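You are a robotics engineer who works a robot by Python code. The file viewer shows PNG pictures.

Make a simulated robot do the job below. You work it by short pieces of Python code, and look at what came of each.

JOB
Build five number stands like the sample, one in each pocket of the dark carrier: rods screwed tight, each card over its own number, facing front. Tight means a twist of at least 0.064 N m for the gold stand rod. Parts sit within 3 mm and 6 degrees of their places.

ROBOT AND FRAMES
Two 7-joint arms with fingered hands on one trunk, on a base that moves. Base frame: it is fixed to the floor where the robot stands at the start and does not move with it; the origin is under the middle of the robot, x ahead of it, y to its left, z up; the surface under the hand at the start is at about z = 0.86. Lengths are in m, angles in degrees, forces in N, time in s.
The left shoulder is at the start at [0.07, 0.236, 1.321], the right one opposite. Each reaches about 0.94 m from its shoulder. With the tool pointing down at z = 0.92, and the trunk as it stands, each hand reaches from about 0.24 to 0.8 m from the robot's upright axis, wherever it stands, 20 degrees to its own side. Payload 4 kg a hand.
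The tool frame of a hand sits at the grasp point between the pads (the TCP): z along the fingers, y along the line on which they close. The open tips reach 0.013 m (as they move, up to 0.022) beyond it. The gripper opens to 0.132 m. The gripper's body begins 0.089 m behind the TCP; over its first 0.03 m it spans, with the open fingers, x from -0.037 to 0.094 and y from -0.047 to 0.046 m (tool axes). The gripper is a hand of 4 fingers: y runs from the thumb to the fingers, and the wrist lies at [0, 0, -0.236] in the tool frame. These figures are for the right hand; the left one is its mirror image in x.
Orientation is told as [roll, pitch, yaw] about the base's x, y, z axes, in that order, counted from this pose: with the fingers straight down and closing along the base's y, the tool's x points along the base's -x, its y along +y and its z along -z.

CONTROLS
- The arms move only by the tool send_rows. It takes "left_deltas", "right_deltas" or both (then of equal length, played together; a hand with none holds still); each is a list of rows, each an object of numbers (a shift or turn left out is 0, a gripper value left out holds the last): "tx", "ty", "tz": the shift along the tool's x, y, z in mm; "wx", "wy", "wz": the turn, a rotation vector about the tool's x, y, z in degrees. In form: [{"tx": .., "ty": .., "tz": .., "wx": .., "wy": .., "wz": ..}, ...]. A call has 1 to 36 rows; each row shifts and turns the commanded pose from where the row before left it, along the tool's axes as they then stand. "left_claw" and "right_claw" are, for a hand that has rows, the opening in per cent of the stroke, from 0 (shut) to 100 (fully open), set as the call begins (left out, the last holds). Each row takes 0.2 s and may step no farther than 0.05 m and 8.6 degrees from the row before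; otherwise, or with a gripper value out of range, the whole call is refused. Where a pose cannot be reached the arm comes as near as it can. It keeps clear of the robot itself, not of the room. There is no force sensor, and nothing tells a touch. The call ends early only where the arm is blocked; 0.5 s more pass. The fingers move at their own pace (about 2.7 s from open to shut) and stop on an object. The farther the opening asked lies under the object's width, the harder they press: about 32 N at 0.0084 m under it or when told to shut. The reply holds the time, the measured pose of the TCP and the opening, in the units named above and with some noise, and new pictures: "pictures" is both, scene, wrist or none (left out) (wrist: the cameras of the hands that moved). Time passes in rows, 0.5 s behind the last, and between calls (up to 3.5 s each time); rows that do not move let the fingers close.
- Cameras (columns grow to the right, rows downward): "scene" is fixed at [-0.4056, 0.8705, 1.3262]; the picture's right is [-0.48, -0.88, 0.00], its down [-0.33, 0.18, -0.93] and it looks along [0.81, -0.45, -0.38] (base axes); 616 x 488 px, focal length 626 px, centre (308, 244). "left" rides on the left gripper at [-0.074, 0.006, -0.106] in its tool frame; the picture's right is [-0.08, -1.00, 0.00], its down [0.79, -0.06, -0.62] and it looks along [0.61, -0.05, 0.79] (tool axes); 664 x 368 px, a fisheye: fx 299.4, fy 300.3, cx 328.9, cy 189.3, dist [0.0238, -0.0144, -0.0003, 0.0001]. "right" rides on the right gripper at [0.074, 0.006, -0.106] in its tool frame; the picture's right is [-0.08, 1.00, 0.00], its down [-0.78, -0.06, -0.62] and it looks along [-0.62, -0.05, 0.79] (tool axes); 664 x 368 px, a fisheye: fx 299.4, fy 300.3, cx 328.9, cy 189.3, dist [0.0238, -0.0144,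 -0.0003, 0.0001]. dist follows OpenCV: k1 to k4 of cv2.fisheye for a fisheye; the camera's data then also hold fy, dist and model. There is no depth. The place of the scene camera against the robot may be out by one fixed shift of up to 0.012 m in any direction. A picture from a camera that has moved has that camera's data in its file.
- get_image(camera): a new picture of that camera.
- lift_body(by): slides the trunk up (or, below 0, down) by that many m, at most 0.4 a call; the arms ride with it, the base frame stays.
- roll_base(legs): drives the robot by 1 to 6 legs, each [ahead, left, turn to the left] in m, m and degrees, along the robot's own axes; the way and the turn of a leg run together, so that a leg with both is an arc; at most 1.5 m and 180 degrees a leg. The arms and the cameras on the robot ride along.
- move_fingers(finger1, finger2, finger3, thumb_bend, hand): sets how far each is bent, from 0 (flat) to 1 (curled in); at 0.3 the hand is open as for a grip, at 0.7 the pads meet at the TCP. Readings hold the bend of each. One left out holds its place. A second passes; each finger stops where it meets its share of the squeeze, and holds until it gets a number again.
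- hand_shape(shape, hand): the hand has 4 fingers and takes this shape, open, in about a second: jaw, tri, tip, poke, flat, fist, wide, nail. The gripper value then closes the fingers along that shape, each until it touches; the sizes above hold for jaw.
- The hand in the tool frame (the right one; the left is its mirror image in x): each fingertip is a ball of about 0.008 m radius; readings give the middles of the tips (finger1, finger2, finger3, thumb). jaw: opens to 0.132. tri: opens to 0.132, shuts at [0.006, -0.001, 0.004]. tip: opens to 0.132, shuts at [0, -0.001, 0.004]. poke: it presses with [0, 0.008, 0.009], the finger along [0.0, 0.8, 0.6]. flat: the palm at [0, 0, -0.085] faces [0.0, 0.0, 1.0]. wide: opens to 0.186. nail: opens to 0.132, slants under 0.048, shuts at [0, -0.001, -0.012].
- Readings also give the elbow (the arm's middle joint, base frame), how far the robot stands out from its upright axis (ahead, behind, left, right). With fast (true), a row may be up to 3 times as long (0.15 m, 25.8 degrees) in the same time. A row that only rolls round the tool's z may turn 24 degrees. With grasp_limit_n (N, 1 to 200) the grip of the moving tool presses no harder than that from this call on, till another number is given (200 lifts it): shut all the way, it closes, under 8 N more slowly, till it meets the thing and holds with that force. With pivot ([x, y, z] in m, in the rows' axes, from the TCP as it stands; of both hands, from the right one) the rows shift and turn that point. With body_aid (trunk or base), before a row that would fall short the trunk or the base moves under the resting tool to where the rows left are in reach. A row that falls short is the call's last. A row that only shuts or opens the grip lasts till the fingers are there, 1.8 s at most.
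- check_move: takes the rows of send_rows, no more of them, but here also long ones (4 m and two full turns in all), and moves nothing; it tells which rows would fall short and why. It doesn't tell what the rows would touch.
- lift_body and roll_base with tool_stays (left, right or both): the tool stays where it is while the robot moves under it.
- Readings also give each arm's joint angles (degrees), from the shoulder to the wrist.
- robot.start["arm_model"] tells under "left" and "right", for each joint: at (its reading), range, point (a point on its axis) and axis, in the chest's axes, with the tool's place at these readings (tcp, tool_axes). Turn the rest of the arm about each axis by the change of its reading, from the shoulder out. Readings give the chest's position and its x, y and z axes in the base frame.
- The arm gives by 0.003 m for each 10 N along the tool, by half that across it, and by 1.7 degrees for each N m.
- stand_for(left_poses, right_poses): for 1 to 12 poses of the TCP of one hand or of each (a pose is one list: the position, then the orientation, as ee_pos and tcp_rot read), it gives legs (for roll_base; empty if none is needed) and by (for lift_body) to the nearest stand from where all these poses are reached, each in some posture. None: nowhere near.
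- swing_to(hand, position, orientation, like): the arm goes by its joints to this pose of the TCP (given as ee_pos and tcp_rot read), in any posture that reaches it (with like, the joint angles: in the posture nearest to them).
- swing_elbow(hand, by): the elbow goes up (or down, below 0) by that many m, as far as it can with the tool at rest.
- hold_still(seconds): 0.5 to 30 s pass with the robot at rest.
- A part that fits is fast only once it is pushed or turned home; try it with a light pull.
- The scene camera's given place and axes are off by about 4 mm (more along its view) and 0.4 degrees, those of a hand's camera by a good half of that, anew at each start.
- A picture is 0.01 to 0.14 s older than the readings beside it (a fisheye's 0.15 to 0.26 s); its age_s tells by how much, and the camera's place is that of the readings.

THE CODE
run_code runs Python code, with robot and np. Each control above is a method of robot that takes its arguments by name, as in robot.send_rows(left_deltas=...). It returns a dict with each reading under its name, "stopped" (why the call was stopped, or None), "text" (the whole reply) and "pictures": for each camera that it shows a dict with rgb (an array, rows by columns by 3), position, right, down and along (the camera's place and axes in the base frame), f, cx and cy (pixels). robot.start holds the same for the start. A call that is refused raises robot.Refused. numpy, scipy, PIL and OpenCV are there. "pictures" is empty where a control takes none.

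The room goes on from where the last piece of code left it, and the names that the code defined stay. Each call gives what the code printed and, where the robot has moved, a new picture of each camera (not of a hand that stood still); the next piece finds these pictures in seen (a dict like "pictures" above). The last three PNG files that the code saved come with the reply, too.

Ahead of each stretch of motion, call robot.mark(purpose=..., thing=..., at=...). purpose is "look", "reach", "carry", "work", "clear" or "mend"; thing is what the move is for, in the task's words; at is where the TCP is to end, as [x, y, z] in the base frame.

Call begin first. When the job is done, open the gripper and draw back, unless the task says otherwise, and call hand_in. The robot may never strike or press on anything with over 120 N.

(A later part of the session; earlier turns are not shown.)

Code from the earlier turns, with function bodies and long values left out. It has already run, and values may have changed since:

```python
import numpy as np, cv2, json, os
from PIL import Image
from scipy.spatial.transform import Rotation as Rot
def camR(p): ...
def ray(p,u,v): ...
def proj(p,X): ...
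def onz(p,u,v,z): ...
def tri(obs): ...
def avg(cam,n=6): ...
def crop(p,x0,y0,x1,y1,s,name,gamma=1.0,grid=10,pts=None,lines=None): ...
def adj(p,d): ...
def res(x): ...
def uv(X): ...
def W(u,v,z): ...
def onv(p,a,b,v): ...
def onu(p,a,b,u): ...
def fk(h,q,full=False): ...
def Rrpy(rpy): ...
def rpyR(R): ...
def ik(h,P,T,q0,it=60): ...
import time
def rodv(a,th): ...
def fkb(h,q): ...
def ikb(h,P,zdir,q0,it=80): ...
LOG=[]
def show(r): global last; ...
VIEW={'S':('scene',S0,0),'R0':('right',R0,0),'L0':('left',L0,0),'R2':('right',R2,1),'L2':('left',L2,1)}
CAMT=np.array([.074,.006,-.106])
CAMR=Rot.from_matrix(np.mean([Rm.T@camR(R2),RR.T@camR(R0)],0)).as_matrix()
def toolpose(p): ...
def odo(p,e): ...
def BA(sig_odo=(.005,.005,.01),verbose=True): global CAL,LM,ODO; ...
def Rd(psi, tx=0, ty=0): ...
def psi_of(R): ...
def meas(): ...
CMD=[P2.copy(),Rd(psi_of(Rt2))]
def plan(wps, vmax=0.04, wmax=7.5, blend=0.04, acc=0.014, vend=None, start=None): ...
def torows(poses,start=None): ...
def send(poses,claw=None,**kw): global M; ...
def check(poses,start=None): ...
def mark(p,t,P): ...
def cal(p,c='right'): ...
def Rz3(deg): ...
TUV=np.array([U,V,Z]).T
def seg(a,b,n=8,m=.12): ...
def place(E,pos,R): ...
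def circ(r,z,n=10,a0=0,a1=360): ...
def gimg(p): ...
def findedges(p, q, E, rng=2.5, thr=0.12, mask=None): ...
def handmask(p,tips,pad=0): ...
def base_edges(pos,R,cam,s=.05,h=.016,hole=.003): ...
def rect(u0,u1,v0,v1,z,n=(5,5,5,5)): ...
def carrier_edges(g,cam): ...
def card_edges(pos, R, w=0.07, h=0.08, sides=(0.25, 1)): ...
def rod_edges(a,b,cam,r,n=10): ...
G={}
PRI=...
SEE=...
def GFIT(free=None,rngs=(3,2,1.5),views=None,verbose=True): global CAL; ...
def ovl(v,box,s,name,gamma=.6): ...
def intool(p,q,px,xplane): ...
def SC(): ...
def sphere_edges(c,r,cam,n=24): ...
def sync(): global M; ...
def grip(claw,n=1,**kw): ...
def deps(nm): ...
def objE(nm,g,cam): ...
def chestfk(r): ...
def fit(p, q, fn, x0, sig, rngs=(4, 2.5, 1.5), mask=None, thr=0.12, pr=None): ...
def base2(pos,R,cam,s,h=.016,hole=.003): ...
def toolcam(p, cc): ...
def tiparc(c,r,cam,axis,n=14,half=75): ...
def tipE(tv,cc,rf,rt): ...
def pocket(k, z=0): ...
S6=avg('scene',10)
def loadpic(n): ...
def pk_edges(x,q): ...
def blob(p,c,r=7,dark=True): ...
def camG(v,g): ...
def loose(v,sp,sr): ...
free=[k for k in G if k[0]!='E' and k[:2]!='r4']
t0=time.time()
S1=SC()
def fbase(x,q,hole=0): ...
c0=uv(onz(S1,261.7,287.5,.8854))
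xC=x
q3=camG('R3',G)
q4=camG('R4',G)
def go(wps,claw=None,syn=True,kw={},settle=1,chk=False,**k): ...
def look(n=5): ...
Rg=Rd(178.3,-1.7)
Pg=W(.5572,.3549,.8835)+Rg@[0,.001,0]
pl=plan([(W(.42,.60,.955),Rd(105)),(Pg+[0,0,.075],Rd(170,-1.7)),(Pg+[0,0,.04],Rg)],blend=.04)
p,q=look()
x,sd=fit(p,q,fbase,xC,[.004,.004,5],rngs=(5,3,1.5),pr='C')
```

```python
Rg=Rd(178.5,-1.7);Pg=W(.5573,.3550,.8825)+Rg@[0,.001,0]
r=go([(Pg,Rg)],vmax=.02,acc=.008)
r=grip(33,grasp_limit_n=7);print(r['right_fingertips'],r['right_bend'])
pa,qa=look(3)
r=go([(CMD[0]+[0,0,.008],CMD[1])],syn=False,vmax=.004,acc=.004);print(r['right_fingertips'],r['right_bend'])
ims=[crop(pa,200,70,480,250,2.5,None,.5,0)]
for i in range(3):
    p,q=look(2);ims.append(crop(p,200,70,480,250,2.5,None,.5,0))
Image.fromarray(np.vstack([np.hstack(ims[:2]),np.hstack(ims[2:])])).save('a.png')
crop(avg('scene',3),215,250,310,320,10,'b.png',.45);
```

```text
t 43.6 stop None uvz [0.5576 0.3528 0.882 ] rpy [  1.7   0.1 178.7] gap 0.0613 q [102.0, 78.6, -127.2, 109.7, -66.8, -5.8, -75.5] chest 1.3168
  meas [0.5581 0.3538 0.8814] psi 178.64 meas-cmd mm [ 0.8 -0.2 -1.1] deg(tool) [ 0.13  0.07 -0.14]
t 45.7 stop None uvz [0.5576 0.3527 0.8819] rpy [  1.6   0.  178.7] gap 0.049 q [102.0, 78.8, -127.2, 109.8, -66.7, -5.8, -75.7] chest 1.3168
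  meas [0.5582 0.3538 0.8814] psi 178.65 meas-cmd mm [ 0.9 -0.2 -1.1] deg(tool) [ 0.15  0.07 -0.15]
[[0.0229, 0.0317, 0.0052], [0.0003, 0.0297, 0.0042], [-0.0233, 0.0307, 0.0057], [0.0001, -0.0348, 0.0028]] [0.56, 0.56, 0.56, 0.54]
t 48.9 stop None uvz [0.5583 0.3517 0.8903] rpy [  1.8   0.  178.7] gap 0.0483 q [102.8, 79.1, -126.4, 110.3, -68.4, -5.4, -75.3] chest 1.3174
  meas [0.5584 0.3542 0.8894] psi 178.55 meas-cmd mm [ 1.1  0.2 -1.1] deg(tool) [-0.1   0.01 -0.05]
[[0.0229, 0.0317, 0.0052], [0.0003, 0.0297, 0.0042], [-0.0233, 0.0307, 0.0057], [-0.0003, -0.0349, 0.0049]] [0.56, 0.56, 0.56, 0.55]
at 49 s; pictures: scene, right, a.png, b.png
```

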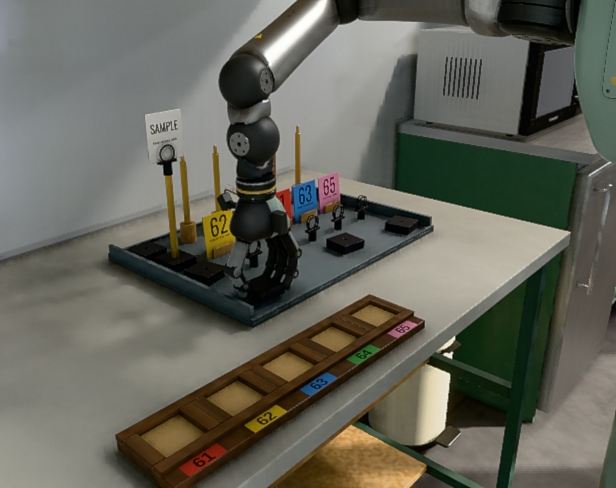

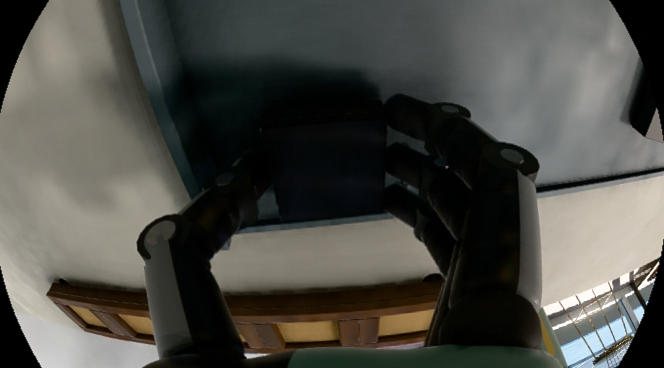

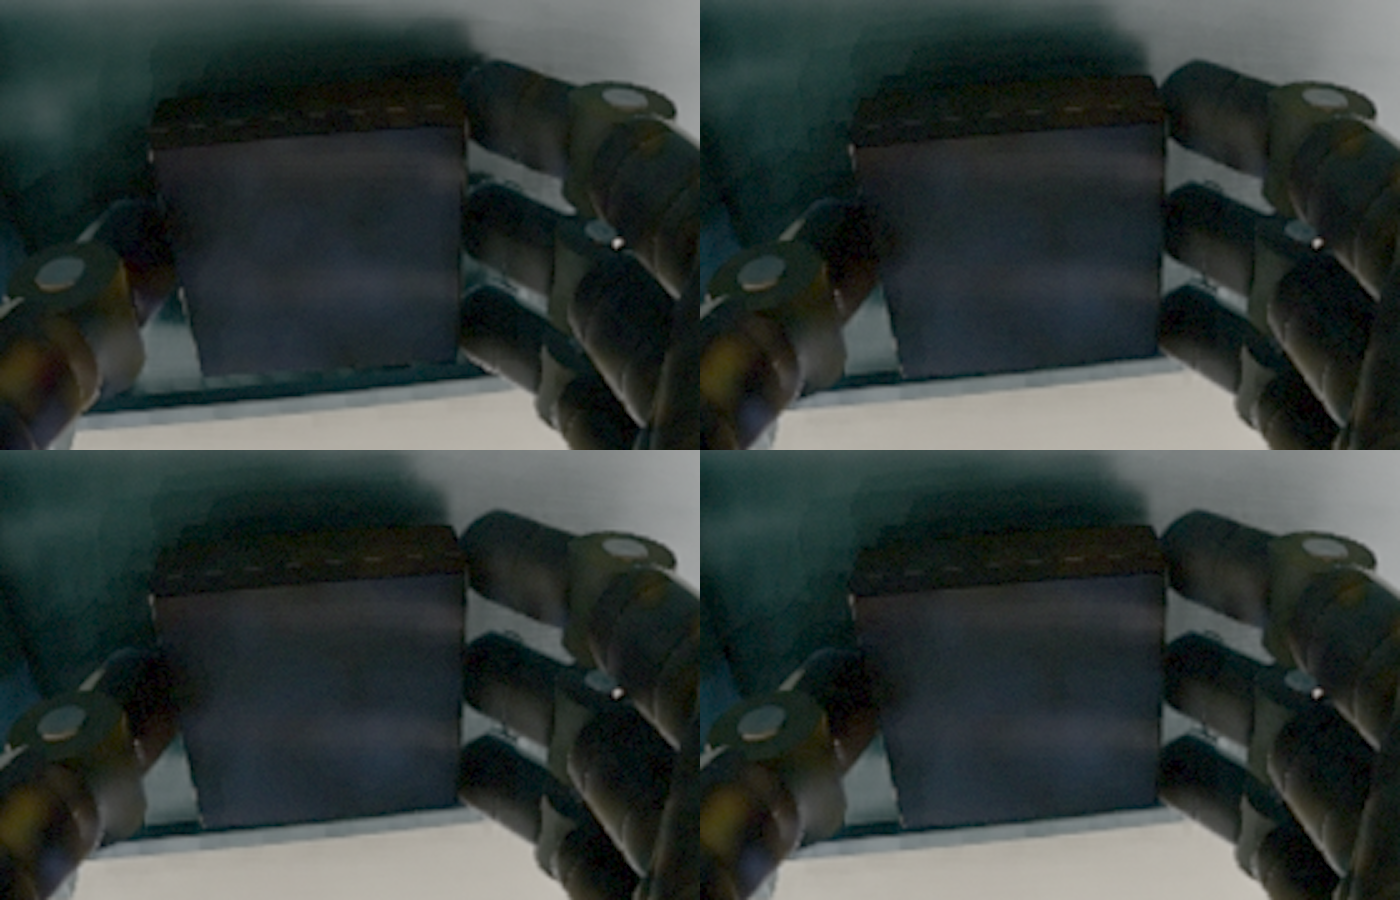

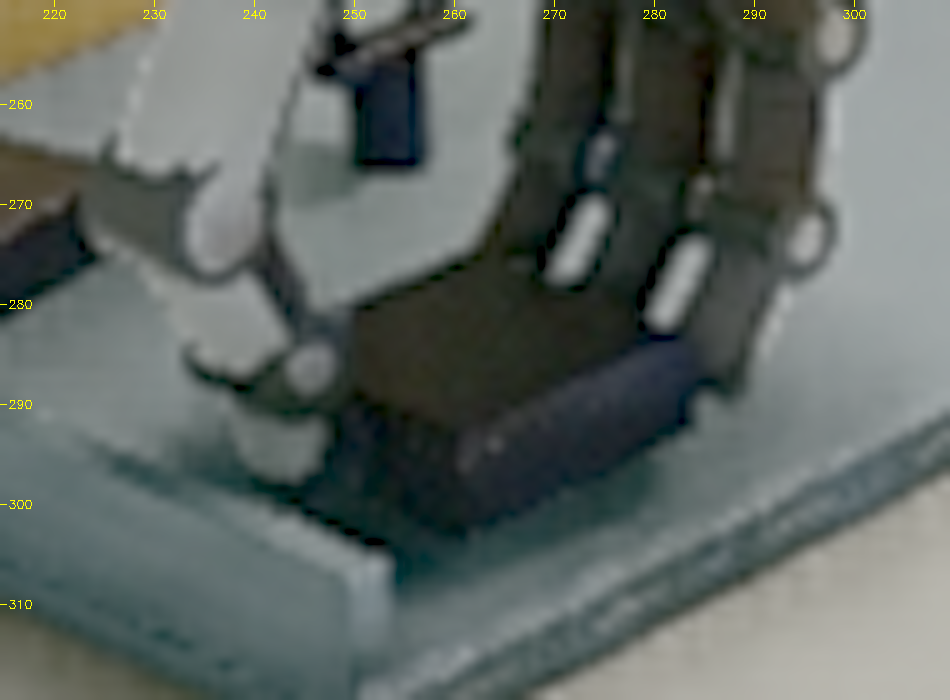

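```python
PF=np.array([.54,.56]);PSI=147.7
Rf=Rd(PSI,-1.7);Pf=W(*PF,.885)
sync();pl=plan([(CMD[0]+[0,0,.045],CMD[1]),(Pf+[0,0,.05],Rf),(Pf,Rf)],vmax=.03,blend=.022,acc=.008);check(pl)
mark('mend','carry the upside-down base to free table',W(*PF,.875))
r=send(pl+[pl[-1]]);print(r['right_fingertips'],r['right_bend'])
p,q=look(4);crop(p,200,70,480,250,4,'a.png',.5,20)
s=avg('scene',4);crop(s,60,260,230,400,7,'b.png',.6,20);
```

```text
14 rows: every row is in reach
right fingertips at the last pose, as now bent (base frame): [[0.335, 0.673, 0.882], [0.312, 0.678, 0.882], [0.29, 0.683, 0.882], [0.327, 0.742, 0.881]]
t 52.1 stop None uvz [0.5393 0.5579 0.8864] rpy [  1.7   0.3 147.9] gap 0.0434 q [90.9, 45.9, -115.0, 74.0, -67.8, 8.1, -44.5] chest 1.3165
  meas [0.5404 0.5593 0.886 ] psi 147.8 meas-cmd mm [ 0.4 -0.7  1. ] deg(tool) [ 0.12  0.21 -0.1 ]
[[0.0232, 0.0301, 0.0051], [0.0002, 0.03, 0.0052], [-0.0236, 0.0301, 0.0052], [0.0002, -0.0314, 0.0045]] [0.57, 0.57, 0.57, 0.57]
at 52 s; pictures: scene, right, a.png, b.png
```

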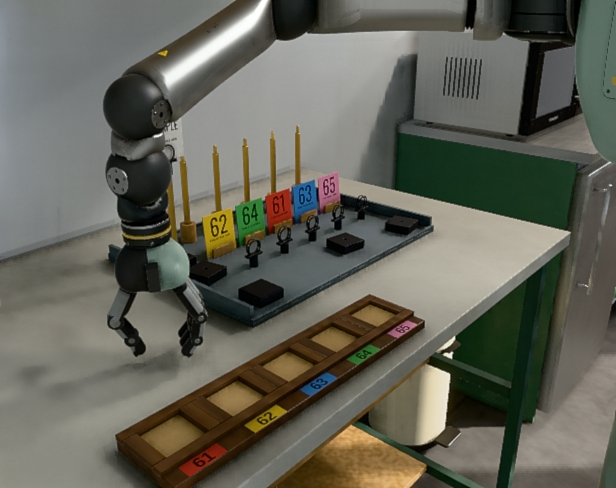

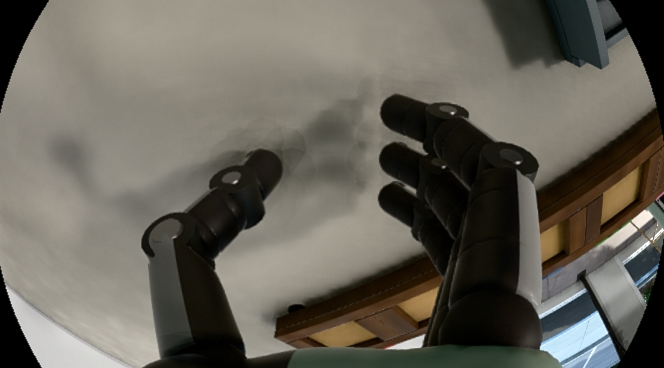

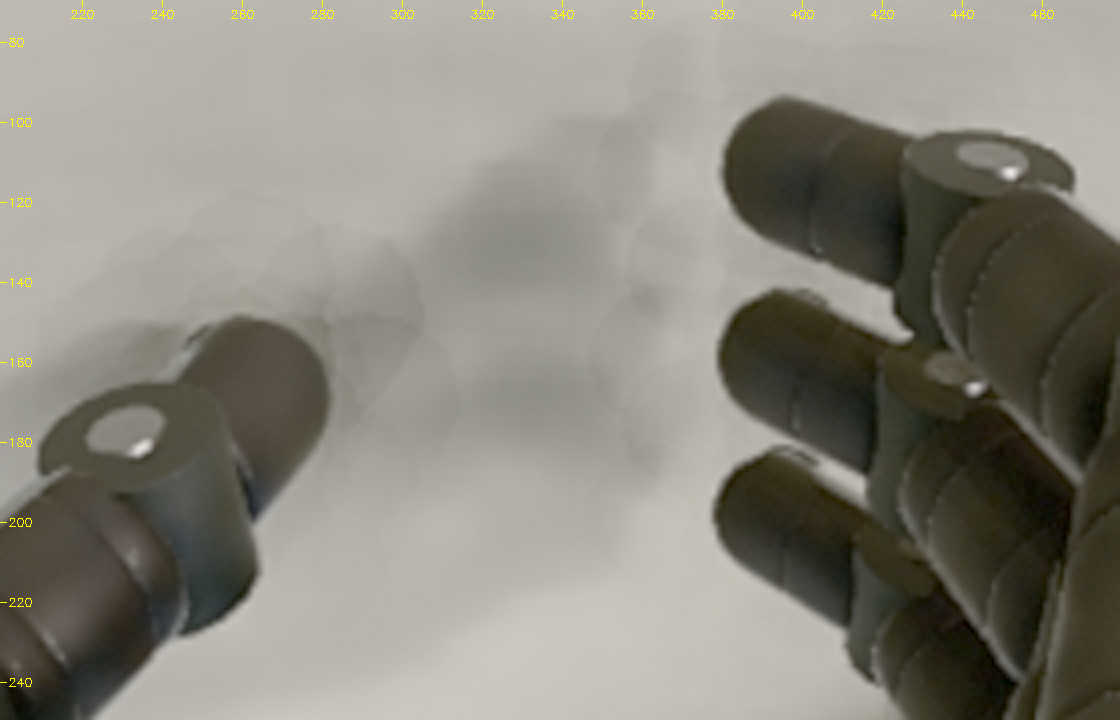

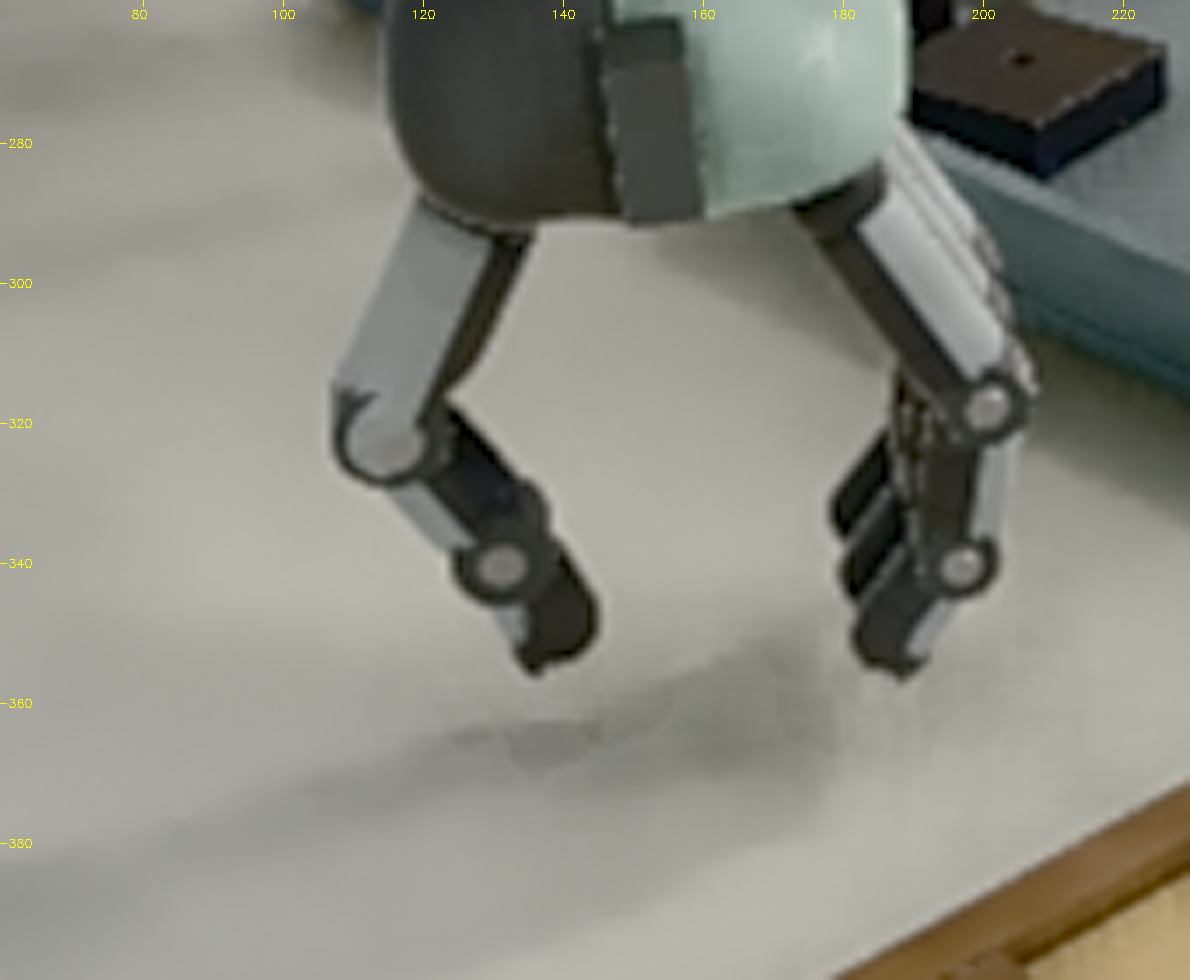

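```python
S7=avg('scene',8)
x,sd=fit(S7,S1,fbase,xC,[.005,.005,10],rngs=(4,2,1.5),pr='C');xC=x
crop(S7,200,250,310,330,10,'a.png',.45,pts=proj(S1,fbase(x,S1)[:,:3]))
Pt,Rt=toolpose(p)
crop(S7,100,290,215,365,12,'b.png',.6,pts=proj(S1,Pt+np.array(r['right_fingertips'])@Rt.T))
for nm,px,xp in[('f DIP',(197,340.3),-.0335),('f PIP',(200.7,317.5),-.0345),('t DIP',(131.3,340.3),-.0115),('t PIP',(114.5,322.5),-.0125),('t nail',(136,355.5),-.003),('f nail',(188.5,356.3),-.026)]: print('S',nm,intool(p,S1,px,xp))
for l in LOG: print(l['clock'],l['right_finger_gap'],l['right_fingertips'][1],l['right_fingertips'][3],l['chest position'][2])
```

```text
C [0.5572 0.36   0.2135] sd [0.0003 0.0007 1.1241] [(32, 0.28)]
S f DIP [-0.0335  0.0434 -0.0127]
S f PIP [-0.0345  0.0512 -0.046 ]
S t DIP [-0.0115 -0.039  -0.0161]
S t PIP [-0.0125 -0.0558 -0.0465]
S t nail [-0.003  -0.0365  0.013 ]
S f nail [-0.026   0.0305  0.0139]
5.1 0.1318 [-0.0006, 0.0743, 0.0051] [0.0003, -0.0743, 0.0043] 1.3211
9.3 0.068 [0.0, 0.0417, 0.0052] [0.0002, -0.0441, 0.0028] 1.3211
11.0 0.068 [0.0, 0.0417, 0.0052] [0.0002, -0.0441, 0.0028] 1.3209
11.8 0.0677 [0.0, 0.0417, 0.0052] [0.0002, -0.0441, 0.0028] 1.3209
14.1 0.0474 [-0.0007, 0.0315, 0.0054] [-0.0001, -0.0321, 0.0032] 1.3209
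25.2 0.0 [0.0008, 0.0098, 0.0073] [0.0001, -0.0013, 0.0008] 1.3176
42.2 0.0615 [0.0005, 0.0396, 0.0048] [-0.0004, -0.0396, 0.0035] 1.3227
43.6 0.0613 [0.0005, 0.0396, 0.0048] [-0.0004, -0.0396, 0.0035] 1.3168
45.7 0.049 [0.0003, 0.0297, 0.0042] [0.0001, -0.0348, 0.0028] 1.3168
48.9 0.0483 [0.0003, 0.0297, 0.0042] [-0.0003, -0.0349, 0.0049] 1.3174
52.1 0.0434 [0.0002, 0.03, 0.0052] [0.0002, -0.0314, 0.0045] 1.3165
at 52 s; pictures: a.png, b.png
```

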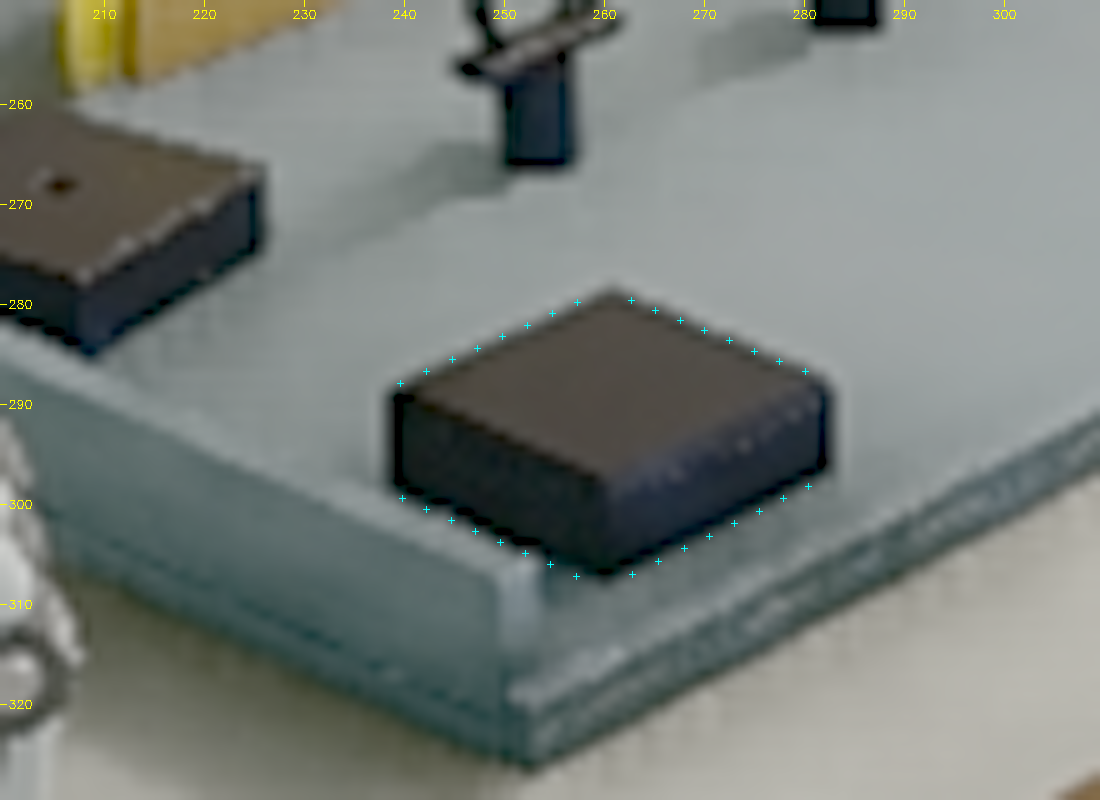

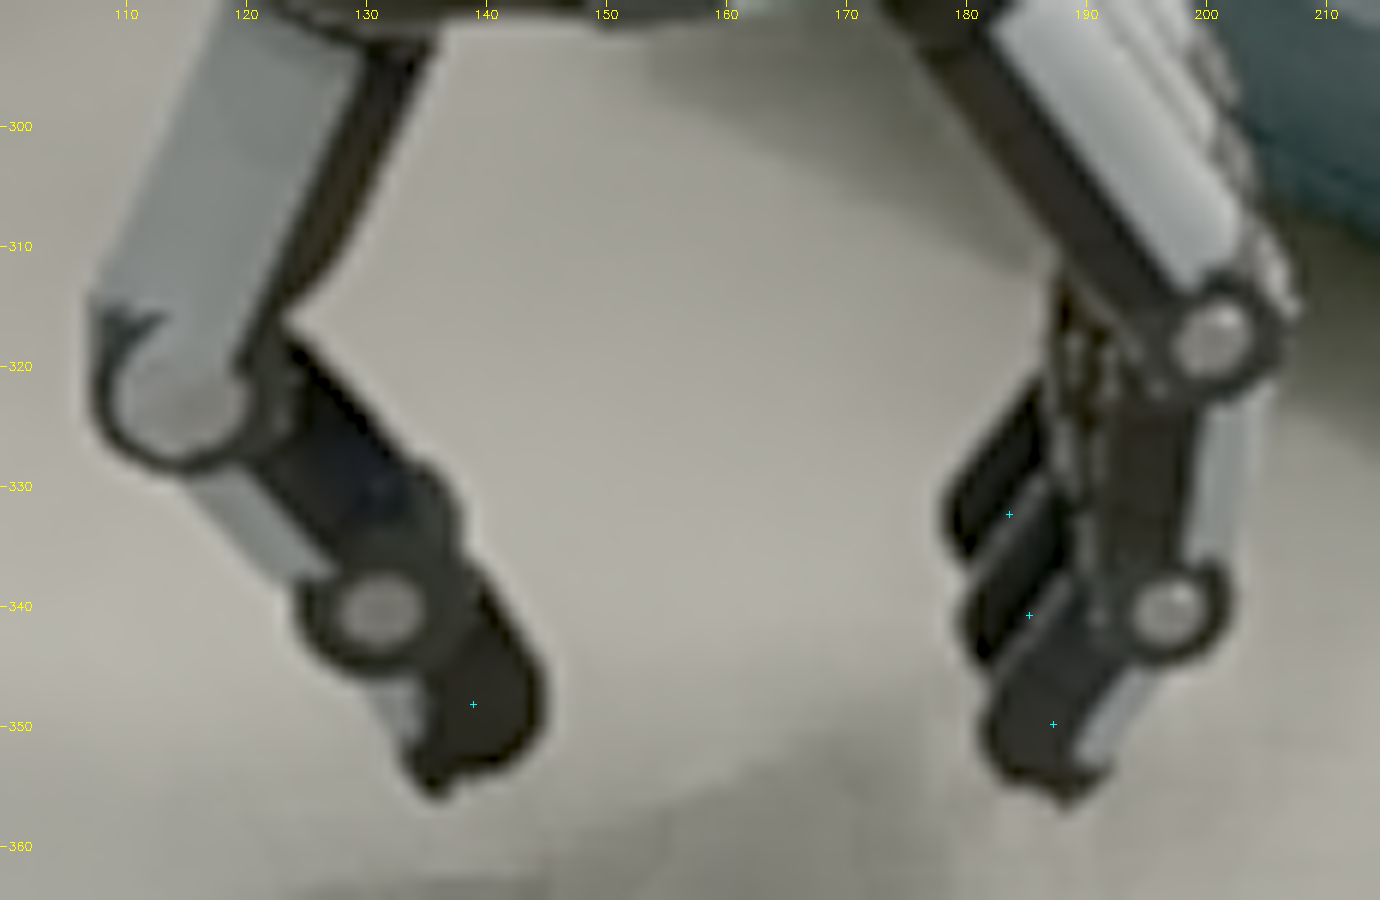

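```python
Rg=Rd(180,-1.0);Pg=W(.5572,.3578,.8825)+Rg@[0,.001,0]
mark('mend','upside-down stand base',Pg)
r=go([(W(.543,.53,.94),Rd(153)),(Pg+[0,0,.06],Rg),(Pg+[0,0,.025],Rg)],claw=46,blend=.025,settle=2)
p,q=look()
x,sd=fit(p,q,fbase,xC,[.004,.004,5],rngs=(5,3,1.5),pr='C');xC=x
Rg=Rd(180+x[2],-1.0);Pg=W(x[0],x[1]-.0015,.8822)+Rg@[0,.001,0]
r=go([(Pg,Rg)],vmax=.015,acc=.008)
r=grip(30,grasp_limit_n=12);print(r['right_fingertips'],r['right_bend'])
ims=[]
def snap(t=''):
    p=robot.get_image(camera='right')['pictures']['right'];c=crop(p,220,80,440,240,2.2,None,.45,0);cv2.putText(c,t,(5,15),0,.5,(255,255,0),1);ims.append(c)
def sheet(n=3,name='a.png'):
    l=ims+[ims[0]*0]*(-len(ims)%n);Image.fromarray(np.vstack([np.hstack(l[i:i+n]) for i in range(0,len(l),n)])).save(name)
snap('closed')
r=go([(CMD[0]+[0,0,.009],CMD[1])],syn=False,vmax=.004,acc=.004);print(r['right_fingertips'],r['right_bend']);snap('lifted')
for i in range(2):
    r=show(robot.hold_still(seconds=1.5));print(r['right_fingertips'],r['right_bend']);snap('held')
sheet(2)
```

```text
t 54.8 stop None uvz [0.556  0.3543 0.9088] rpy [  1.    0.  179.7] gap 0.0601 q [98.4, 81.1, -118.1, 111.9, -72.0, -6.0, -76.0] chest 1.3189
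  meas [0.5556 0.3565 0.9081] psi 179.61 meas-cmd mm [-1.6 -0.3  0.6] deg(tool) [-0.03  0.07  0.39]
C [ 0.5574  0.3588 -0.5776] sd [0.0001 0.0001 0.2206] [(28, 0.21)]
t 56.0 stop None uvz [0.5581 0.3565 0.883 ] rpy [  0.7  -0.3 179.8] gap 0.0601 q [94.9, 79.9, -119.2, 109.3, -67.1, -6.6, -78.0] chest 1.3189
  meas [0.5584 0.3571 0.8827] psi 179.67 meas-cmd mm [1.  0.8 0.5] deg(tool) [ 0.4  -0.3  -0.24]
t 57.3 stop None uvz [0.5577 0.3569 0.8834] rpy [  0.6  -0.3 179.7] gap 0.0495 q [94.9, 80.0, -119.1, 109.4, -67.1, -6.7, -77.8] chest 1.3189
  meas [0.558  0.3566 0.8813] psi 179.57 meas-cmd mm [ 0.7  0.3 -0.9] deg(tool) [ 0.49 -0.26 -0.15]
[[0.0228, 0.0332, 0.0053], [-0.0003, 0.0317, 0.006], [-0.0232, 0.0321, 0.0053], [-0.0002, -0.0347, 0.004]] [0.55, 0.55, 0.55, 0.55]
t 59.8 stop None uvz [0.5594 0.3553 0.8893] rpy [  0.8  -0.4 179.8] gap 0.0477 q [95.4, 80.1, -119.0, 109.8, -67.9, -6.5, -77.6] chest 1.3229
  meas [0.5584 0.3564 0.8897] psi 179.66 meas-cmd mm [ 1.1  0.  -1.5] deg(tool) [ 0.25 -0.38 -0.24]
[[0.0228, 0.0322, 0.0054], [0.0002, 0.0313, 0.0052], [-0.0225, 0.0312, 0.0051], [0.0001, -0.034, 0.0036]] [0.56, 0.56, 0.56, 0.55]
t 61.3 stop None uvz [0.5596 0.3551 0.8895] rpy [  0.8  -0.4 179.8] gap 0.0477 q [95.5, 80.1, -119.0, 109.8, -68.0, -6.5, -77.6] chest 1.3228
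[[0.0228, 0.0322, 0.0054], [0.0002, 0.0313, 0.0052], [-0.0225, 0.0312, 0.0051], [0.0001, -0.034, 0.0036]] [0.56, 0.56, 0.56, 0.55]
t 62.8 stop None uvz [0.5596 0.3551 0.8895] rpy [  0.8  -0.4 179.8] gap 0.0477 q [95.5, 80.1, -119.0, 109.8, -68.0, -6.5, -77.6] chest 1.3228
[[0.0228, 0.0322, 0.0054], [0.0002, 0.0313, 0.0052], [-0.0225, 0.0312, 0.0051], [0.0001, -0.034, 0.0036]] [0.56, 0.56, 0.56, 0.55]
at 63 s; pictures: scene, right, a.png
```

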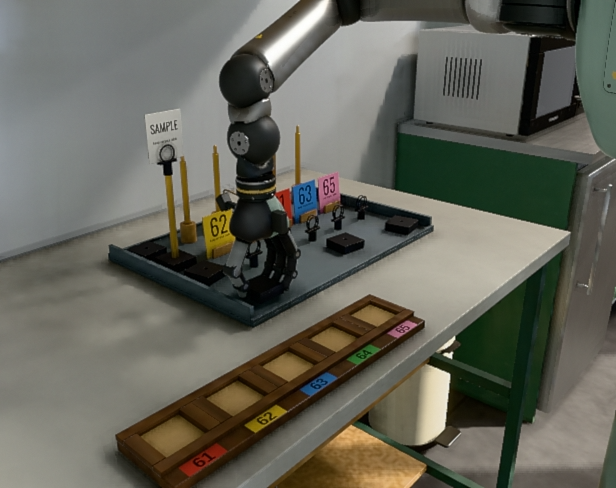

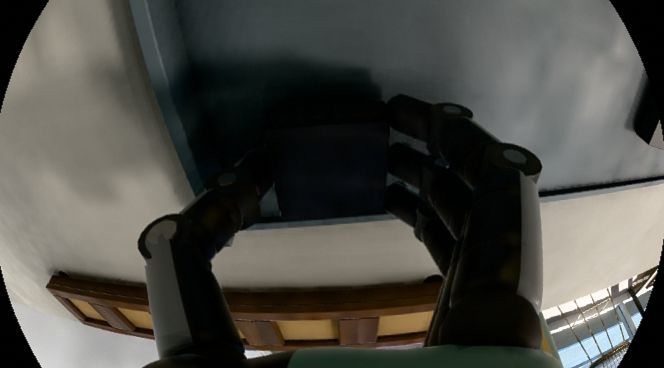

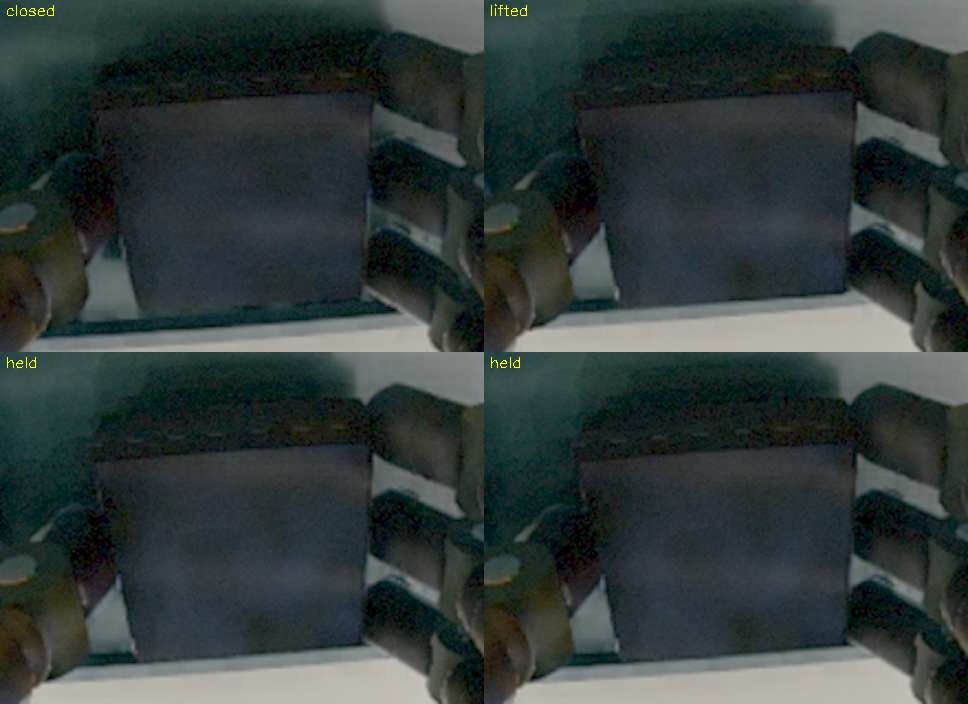

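```python
ims=[]
pl=plan([(CMD[0]+W(.004,-.03,.003),CMD[1])],vmax=.008,acc=.004);check(pl)
r=send(pl+[pl[-1]]);print(r['right_fingertips'],r['right_bend']);snap('slow after check')
if r['right_finger_gap']>.045:
    pl=plan([(CMD[0]+W(.010,-.085,0),CMD[1])],vmax=.03,acc=.008)
    r=send(pl+[pl[-1]]);print(r['right_fingertips'],r['right_bend']);snap('faster')
sheet(2)
```

```text
6 rows: every row is in reach
right fingertips at the last pose, as now bent (base frame): [[0.452, 0.475, 0.888], [0.43, 0.468, 0.888], [0.408, 0.46, 0.889], [0.408, 0.529, 0.89]]
t 64.2 stop None uvz [0.5622 0.325  0.8919] rpy [  0.7  -0.2 179.7] gap 0.0477 q [95.5, 85.7, -118.4, 113.0, -69.2, -8.0, -80.0] chest 1.3228
  meas [0.5621 0.3263 0.8932] psi 179.63 meas-cmd mm [ 0.7 -0.1 -1. ] deg(tool) [ 0.27 -0.29 -0.2 ]
[[0.0228, 0.0322, 0.0054], [0.0002, 0.0313, 0.0052], [-0.0225, 0.0312, 0.0051], [0.0001, -0.034, 0.0036]] [0.56, 0.56, 0.56, 0.55]
t 66.0 stop None uvz [0.5728 0.2415 0.8935] rpy [  0.7  -0.2 179.7] gap 0.0477 q [94.6, 101.3, -116.4, 119.3, -71.8, -11.0, -89.2] chest 1.3195
  meas [0.5723 0.241  0.8935] psi 179.58 meas-cmd mm [ 0.9 -0.4 -0.7] deg(tool) [ 0.3  -0.36 -0.16]
[[0.0228, 0.0322, 0.0054], [0.0002, 0.0313, 0.0052], [-0.0225, 0.0312, 0.0051], [0.0001, -0.034, 0.0036]] [0.56, 0.56, 0.56, 0.55]
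at 66 s; pictures: scene, right, a.png
```

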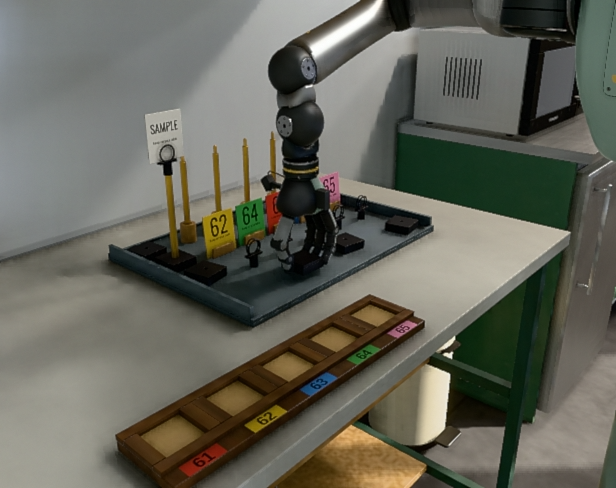

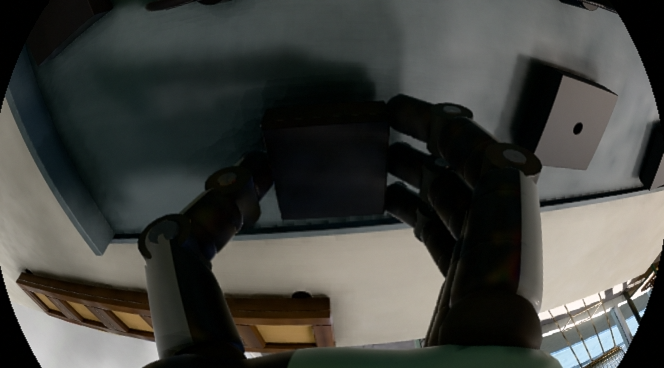

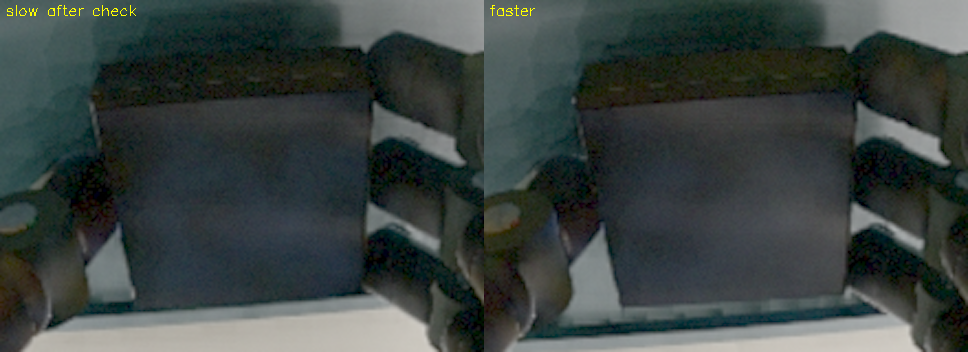

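```python
mark('mend','set the base down to turn it over',W(.570,.255,.882))
r=go([(W(.570,.255,.8875),Rd(180,-.8)),(W(.570,.255,.882),Rd(180,-.8))],vmax=.008,acc=.004,blend=.004,settle=0)
r=grip(50)
r=go([(W(.570,.255,.915),Rd(180)),(W(.565,.24,.955),Rd(90))],syn=False,blend=.02)
r=show(robot.hand_shape(shape='tip',hand='right'));print(r['right_fingertips'],r['right_bend'])
p,q=look()
x,sd=fit(p,q,fbase,[.570,.254,0],[.004,.004,5],rngs=(5,3,1.5),pr='C');xC=x
crop(p,100,0,600,260,3,'a.png',.5,20,pts=proj(q,fbase(x,q)[:,:3]));
```

```text
t 67.3 stop None uvz [0.571  0.254  0.8816] rpy [   1.1   -0.1 -179.7] gap 0.0477 q [93.4, 97.7, -117.7, 117.8, -69.3, -11.5, -87.9] chest 1.3196
  meas [0.5692 0.2547 0.8823] psi -179.9 meas-cmd mm [-0.8 -0.3  0.3] deg(tool) [-0.17 -0.01 -0.1 ]
t 69.0 stop None uvz [0.571  0.2543 0.8812] rpy [   1.    -0.1 -179.7] gap 0.0677 q [93.3, 97.7, -117.7, 117.8, -69.2, -11.5, -88.0] chest 1.3195
  meas [0.5692 0.2552 0.882 ] psi -179.86 meas-cmd mm [-0.8  0.2  0. ] deg(tool) [-0.14  0.01 -0.14]
t 73.5 stop None uvz [0.5652 0.2399 0.9544] rpy [-0.1  0.4 90.2] gap 0.0658 q [73.4, 104.1, -87.7, 126.3, -76.7, -5.0, 5.5] chest 1.3216
  meas [0.5667 0.2405 0.9543] psi 90.07 meas-cmd mm [ 1.7  0.5 -0.7] deg(tool) [ 0.12  0.32 -0.07]
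t 74.4 stop None uvz [0.565  0.2401 0.9545] rpy [-0.1  0.4 90.1] gap 0.1319 q [73.4, 104.1, -87.7, 126.3, -76.7, -5.0, 5.5] chest 1.3216
[[0.0233, 0.0958, -0.0074], [-0.0002, 0.0734, 0.0065], [-0.0229, 0.0964, -0.0065], [-0.0006, -0.0741, 0.0047]] [0.09, 0.3, 0.08, 0.31]
C [ 0.5713  0.2558 -0.4422] sd [0.0001 0.0001 0.2984] [(30, 0.21)]
at 74 s; pictures: scene, right, a.png
```

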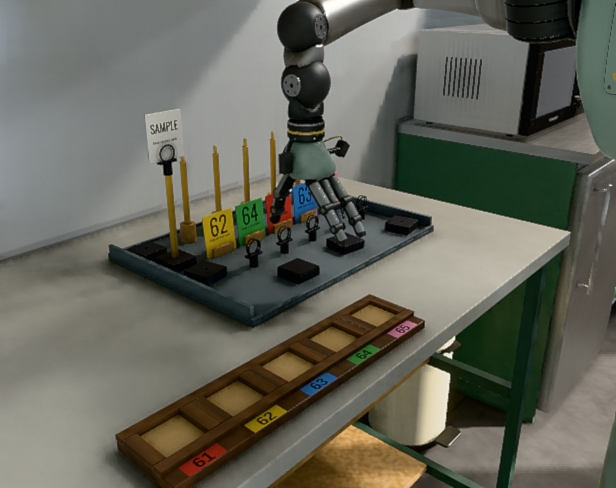

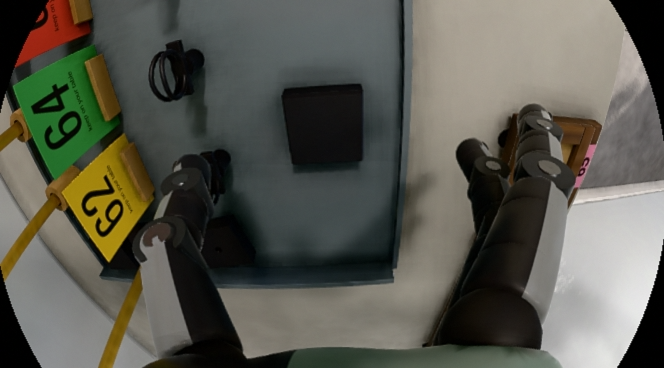

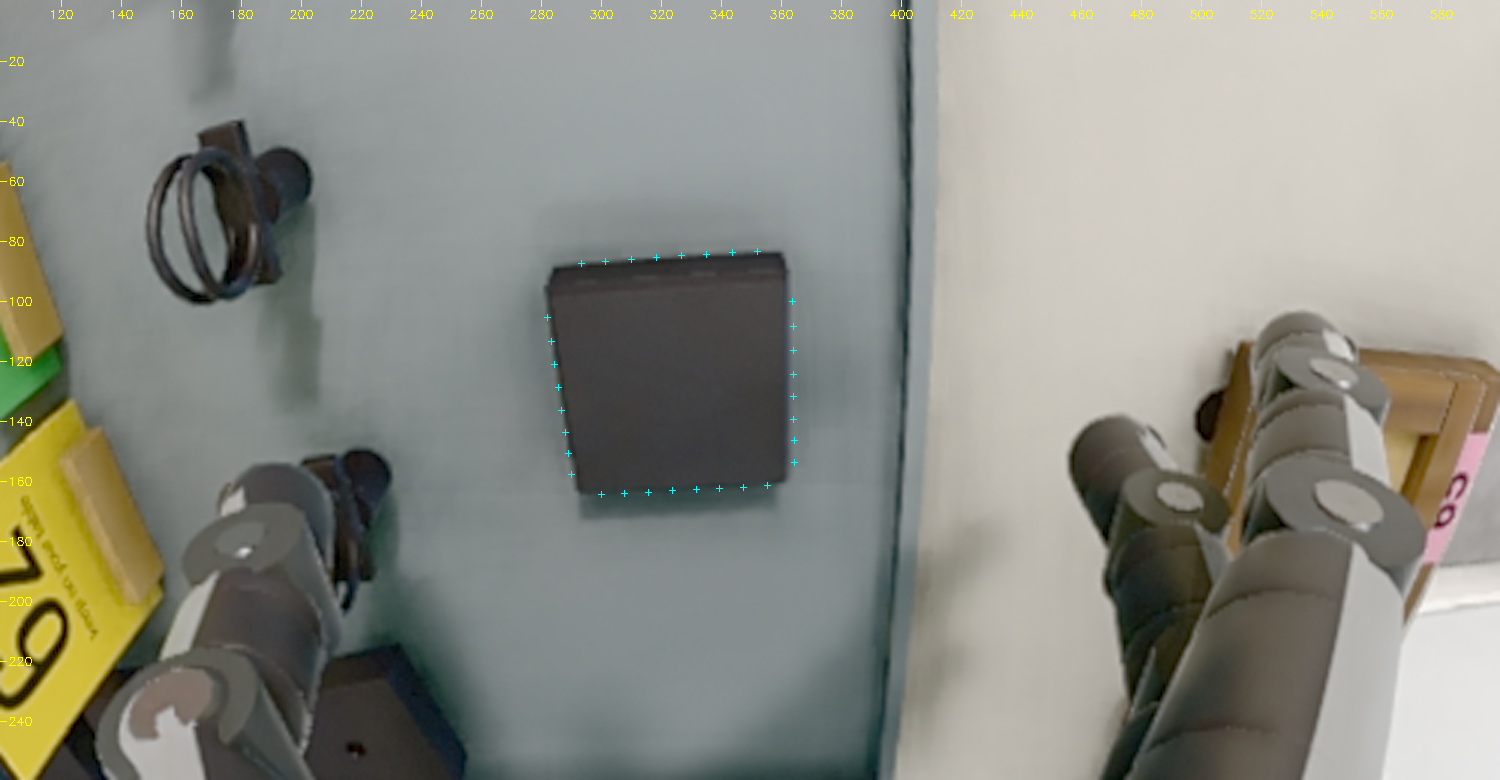

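```python
print('clip2',uv(onz(q,194,58,.8695)),'clip1',uv(onz(q,221,157,.8695)))
TIP=np.array([0,-.001,.0045])
def at(pin,R): return (pin-R@TIP,R)
pin=W(.5713,.2558,.879);ps=89.6
R1_=Rd(ps,0,-33)
sync();pl=plan([at(pin+[0,0,.035],R1_),at(pin,R1_)],vmax=.02,wmax=7,acc=.008,blend=.012)
check(pl+plan([at(pin+[0,0,.025],R1_),at(pin+[0,0,.025],Rd(ps,0,57))],start=pl[-1]))
mark('mend','pinch the upside-down base',pin)
r=grip(47)
r=send(pl+[pl[-1]])
ims=[];snap('around')
crop(avg('scene',3),240,190,400,320,7,'b.png',.55,20);sheet(1);print(r['right_fingertips'])
```

```text
clip2 [0.6558 0.1995 0.8695] clip1 [0.6556 0.2794 0.8695]
26 rows: right hand would fall short: row 23, 24, 25 (row 23: joint 3, 5 at its end (1 is at the shoulder); short by 0.001 m and 3.0 degrees; another posture of the arm reaches the last pose; with body_aid the robot looks for a place from which the rows are in reach)
right fingertips at the last pose, as now bent (base frame): [[0.36, 0.398, 0.93], [0.381, 0.408, 0.904], [0.352, 0.422, 0.891], [0.519, 0.457, 0.904]]
t 76.7 stop None uvz [0.5651 0.2401 0.9545] rpy [-0.1  0.4 90.1] gap 0.0599 q [73.4, 104.1, -87.7, 126.3, -76.7, -5.0, 5.5] chest 1.3216
  meas [0.5666 0.2406 0.9544] psi 90.14 meas-cmd mm [ 0.1 -0.  -0. ] deg(tool) [0.01 0.   0.  ]
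t 79.0 stop None uvz [0.5693 0.252  0.8843] rpy [  0.1 -32.8  89.8] gap 0.0622 q [77.8, 120.3, -123.6, 122.6, -17.7, -2.6, -26.9] chest 1.3215
  meas [0.5681 0.2527 0.8848] psi 89.66 meas-cmd mm [-2.1 -0.6  2.1] deg(tool) [-0.1   0.22 -0.01]
[[0.0227, 0.1015, -0.0129], [0.0004, 0.0391, 0.0047], [-0.0235, 0.1017, -0.0121], [-0.0002, -0.0417, 0.0042]]
at 79 s; pictures: scene, right, b.png, a.png
```

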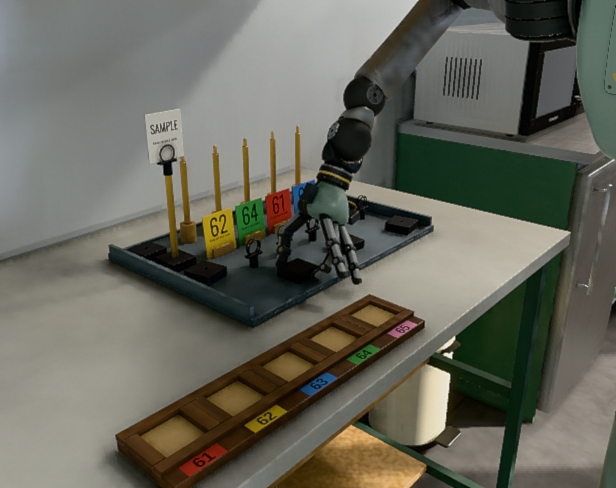

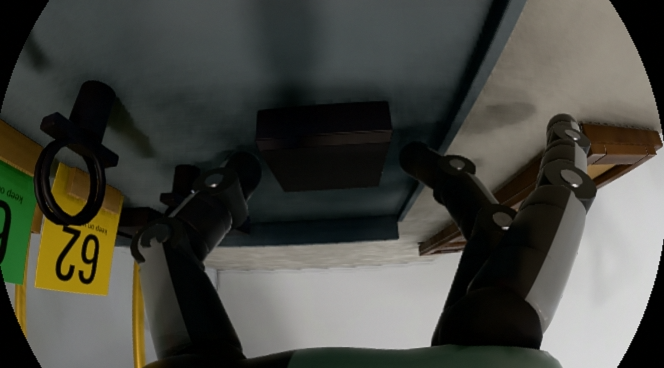

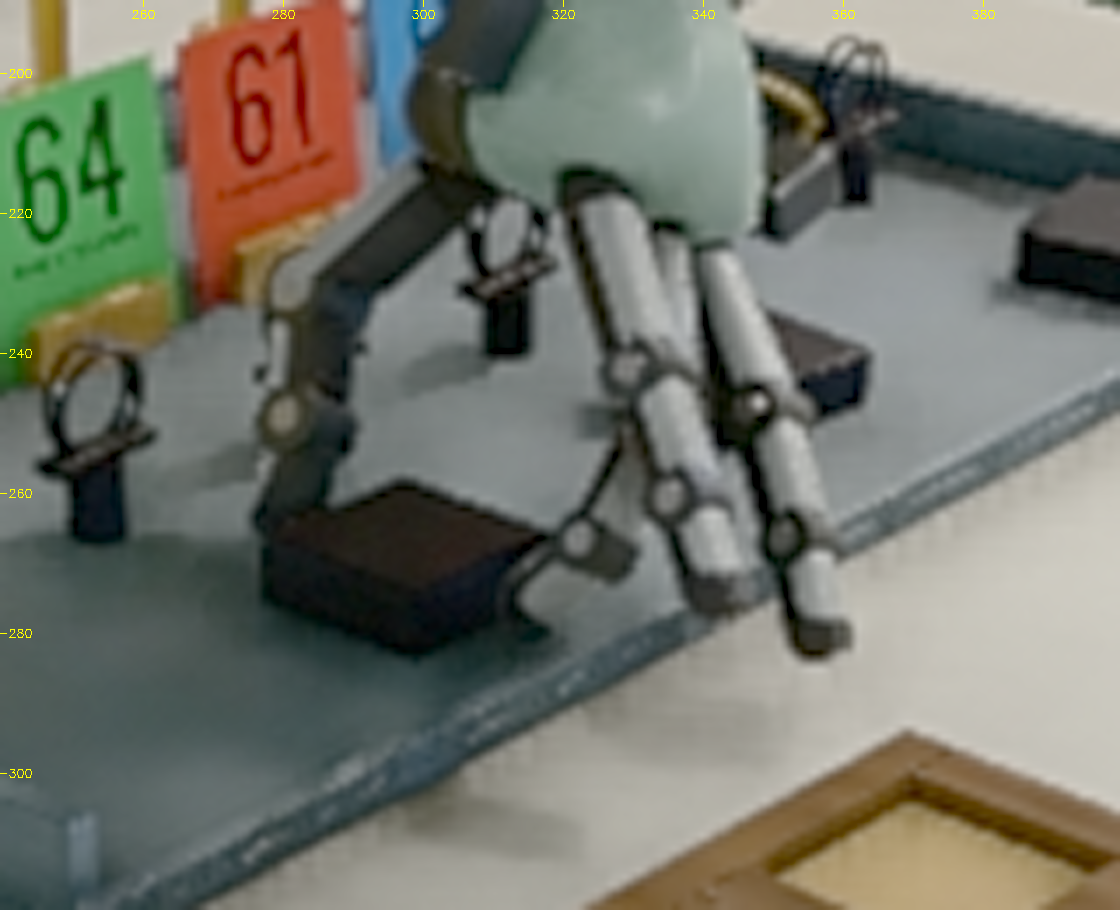

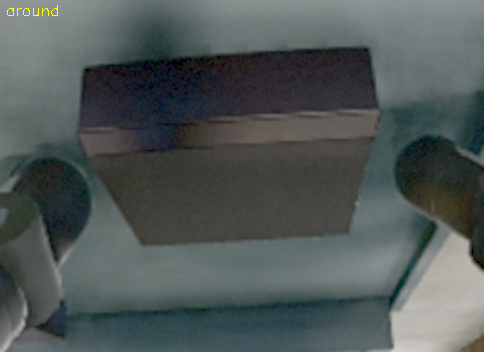

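```python
sync()
for pe,uu,vv in[(90,.571,.256),(105,.575,.256),(120,.58,.25),(135,.585,.24),(150,.585,.24),(180,.6,.25),(90,.571,.32)]:
    pl=plan([at(pin,Rd(ps,0,-38)),at(pin+[0,0,.025],Rd(ps,0,-38)),at(W(uu,vv,.904),Rd(pe,0,66))],wmax=7)
    print(pe,end=' ');r_=robot.check_move(right_deltas=torows(pl));print(len(pl),r_['text'].split('\n')[0])
```

```text
90 20 right hand would fall short: row 16, 17, 18, 19 (row 16: joint 3, 5 at its end (1 is at the shoulder); short by 0.001 m and 6.0 degrees; another posture of the arm reaches the last pose; with body_aid the robot looks for a place from which the rows are in reach)
105 20 right hand would fall short: row 16, 17, 18, 19 (row 16: joint 3, 5 at its end (1 is at the shoulder); short by 0.001 m and 7.0 degrees; another posture of the arm reaches the last pose; with body_aid the robot looks for a place from which the rows are in reach)
120 20 right hand would fall short: row 16, 17, 18, 19 (row 16: joint 1, 2 at its end (1 is at the shoulder); short by 0.001 m and 7.0 degrees; another posture of the arm reaches the last pose; with body_aid the robot looks for a place from which the rows are in reach)
135 21 right hand would fall short: row 16, 17, 18, 19, 20 (row 16: joint 1, 2 at its end (1 is at the shoulder); short by 0.001 m and 5.0 degrees; the last pose is in reach with the trunk moved by 0.05 m; with body_aid the robot looks for a place from which the rows are in reach)
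150 21 right hand would fall short: row 16, 17, 18, 19, 20 (row 16: joint 1, 2 at its end (1 is at the shoulder); short by 0.002 m and 7.0 degrees; the last pose is in reach with the trunk moved by -0.45 m; with body_aid the robot looks for a place from which the rows are in reach)
180 23 right hand would fall short: row 16, 17, 18, 19, 20, 21, 22 (row 16: joint 1, 2 at its end (1 is at the shoulder); short by 0.001 m and 4.0 degrees; another posture of the arm reaches the last pose; with body_aid the robot looks for a place from which the rows are in reach)
90 20 right hand would fall short: row 16, 17, 18, 19 (row 16: joint 3, 5 at its end (1 is at the shoulder); short by 0.005 m and 6.0 degrees; another posture of the arm reaches the last pose; with body_aid the robot looks for a place from which the rows are in reach)
at 79 s; pictures: scene
```

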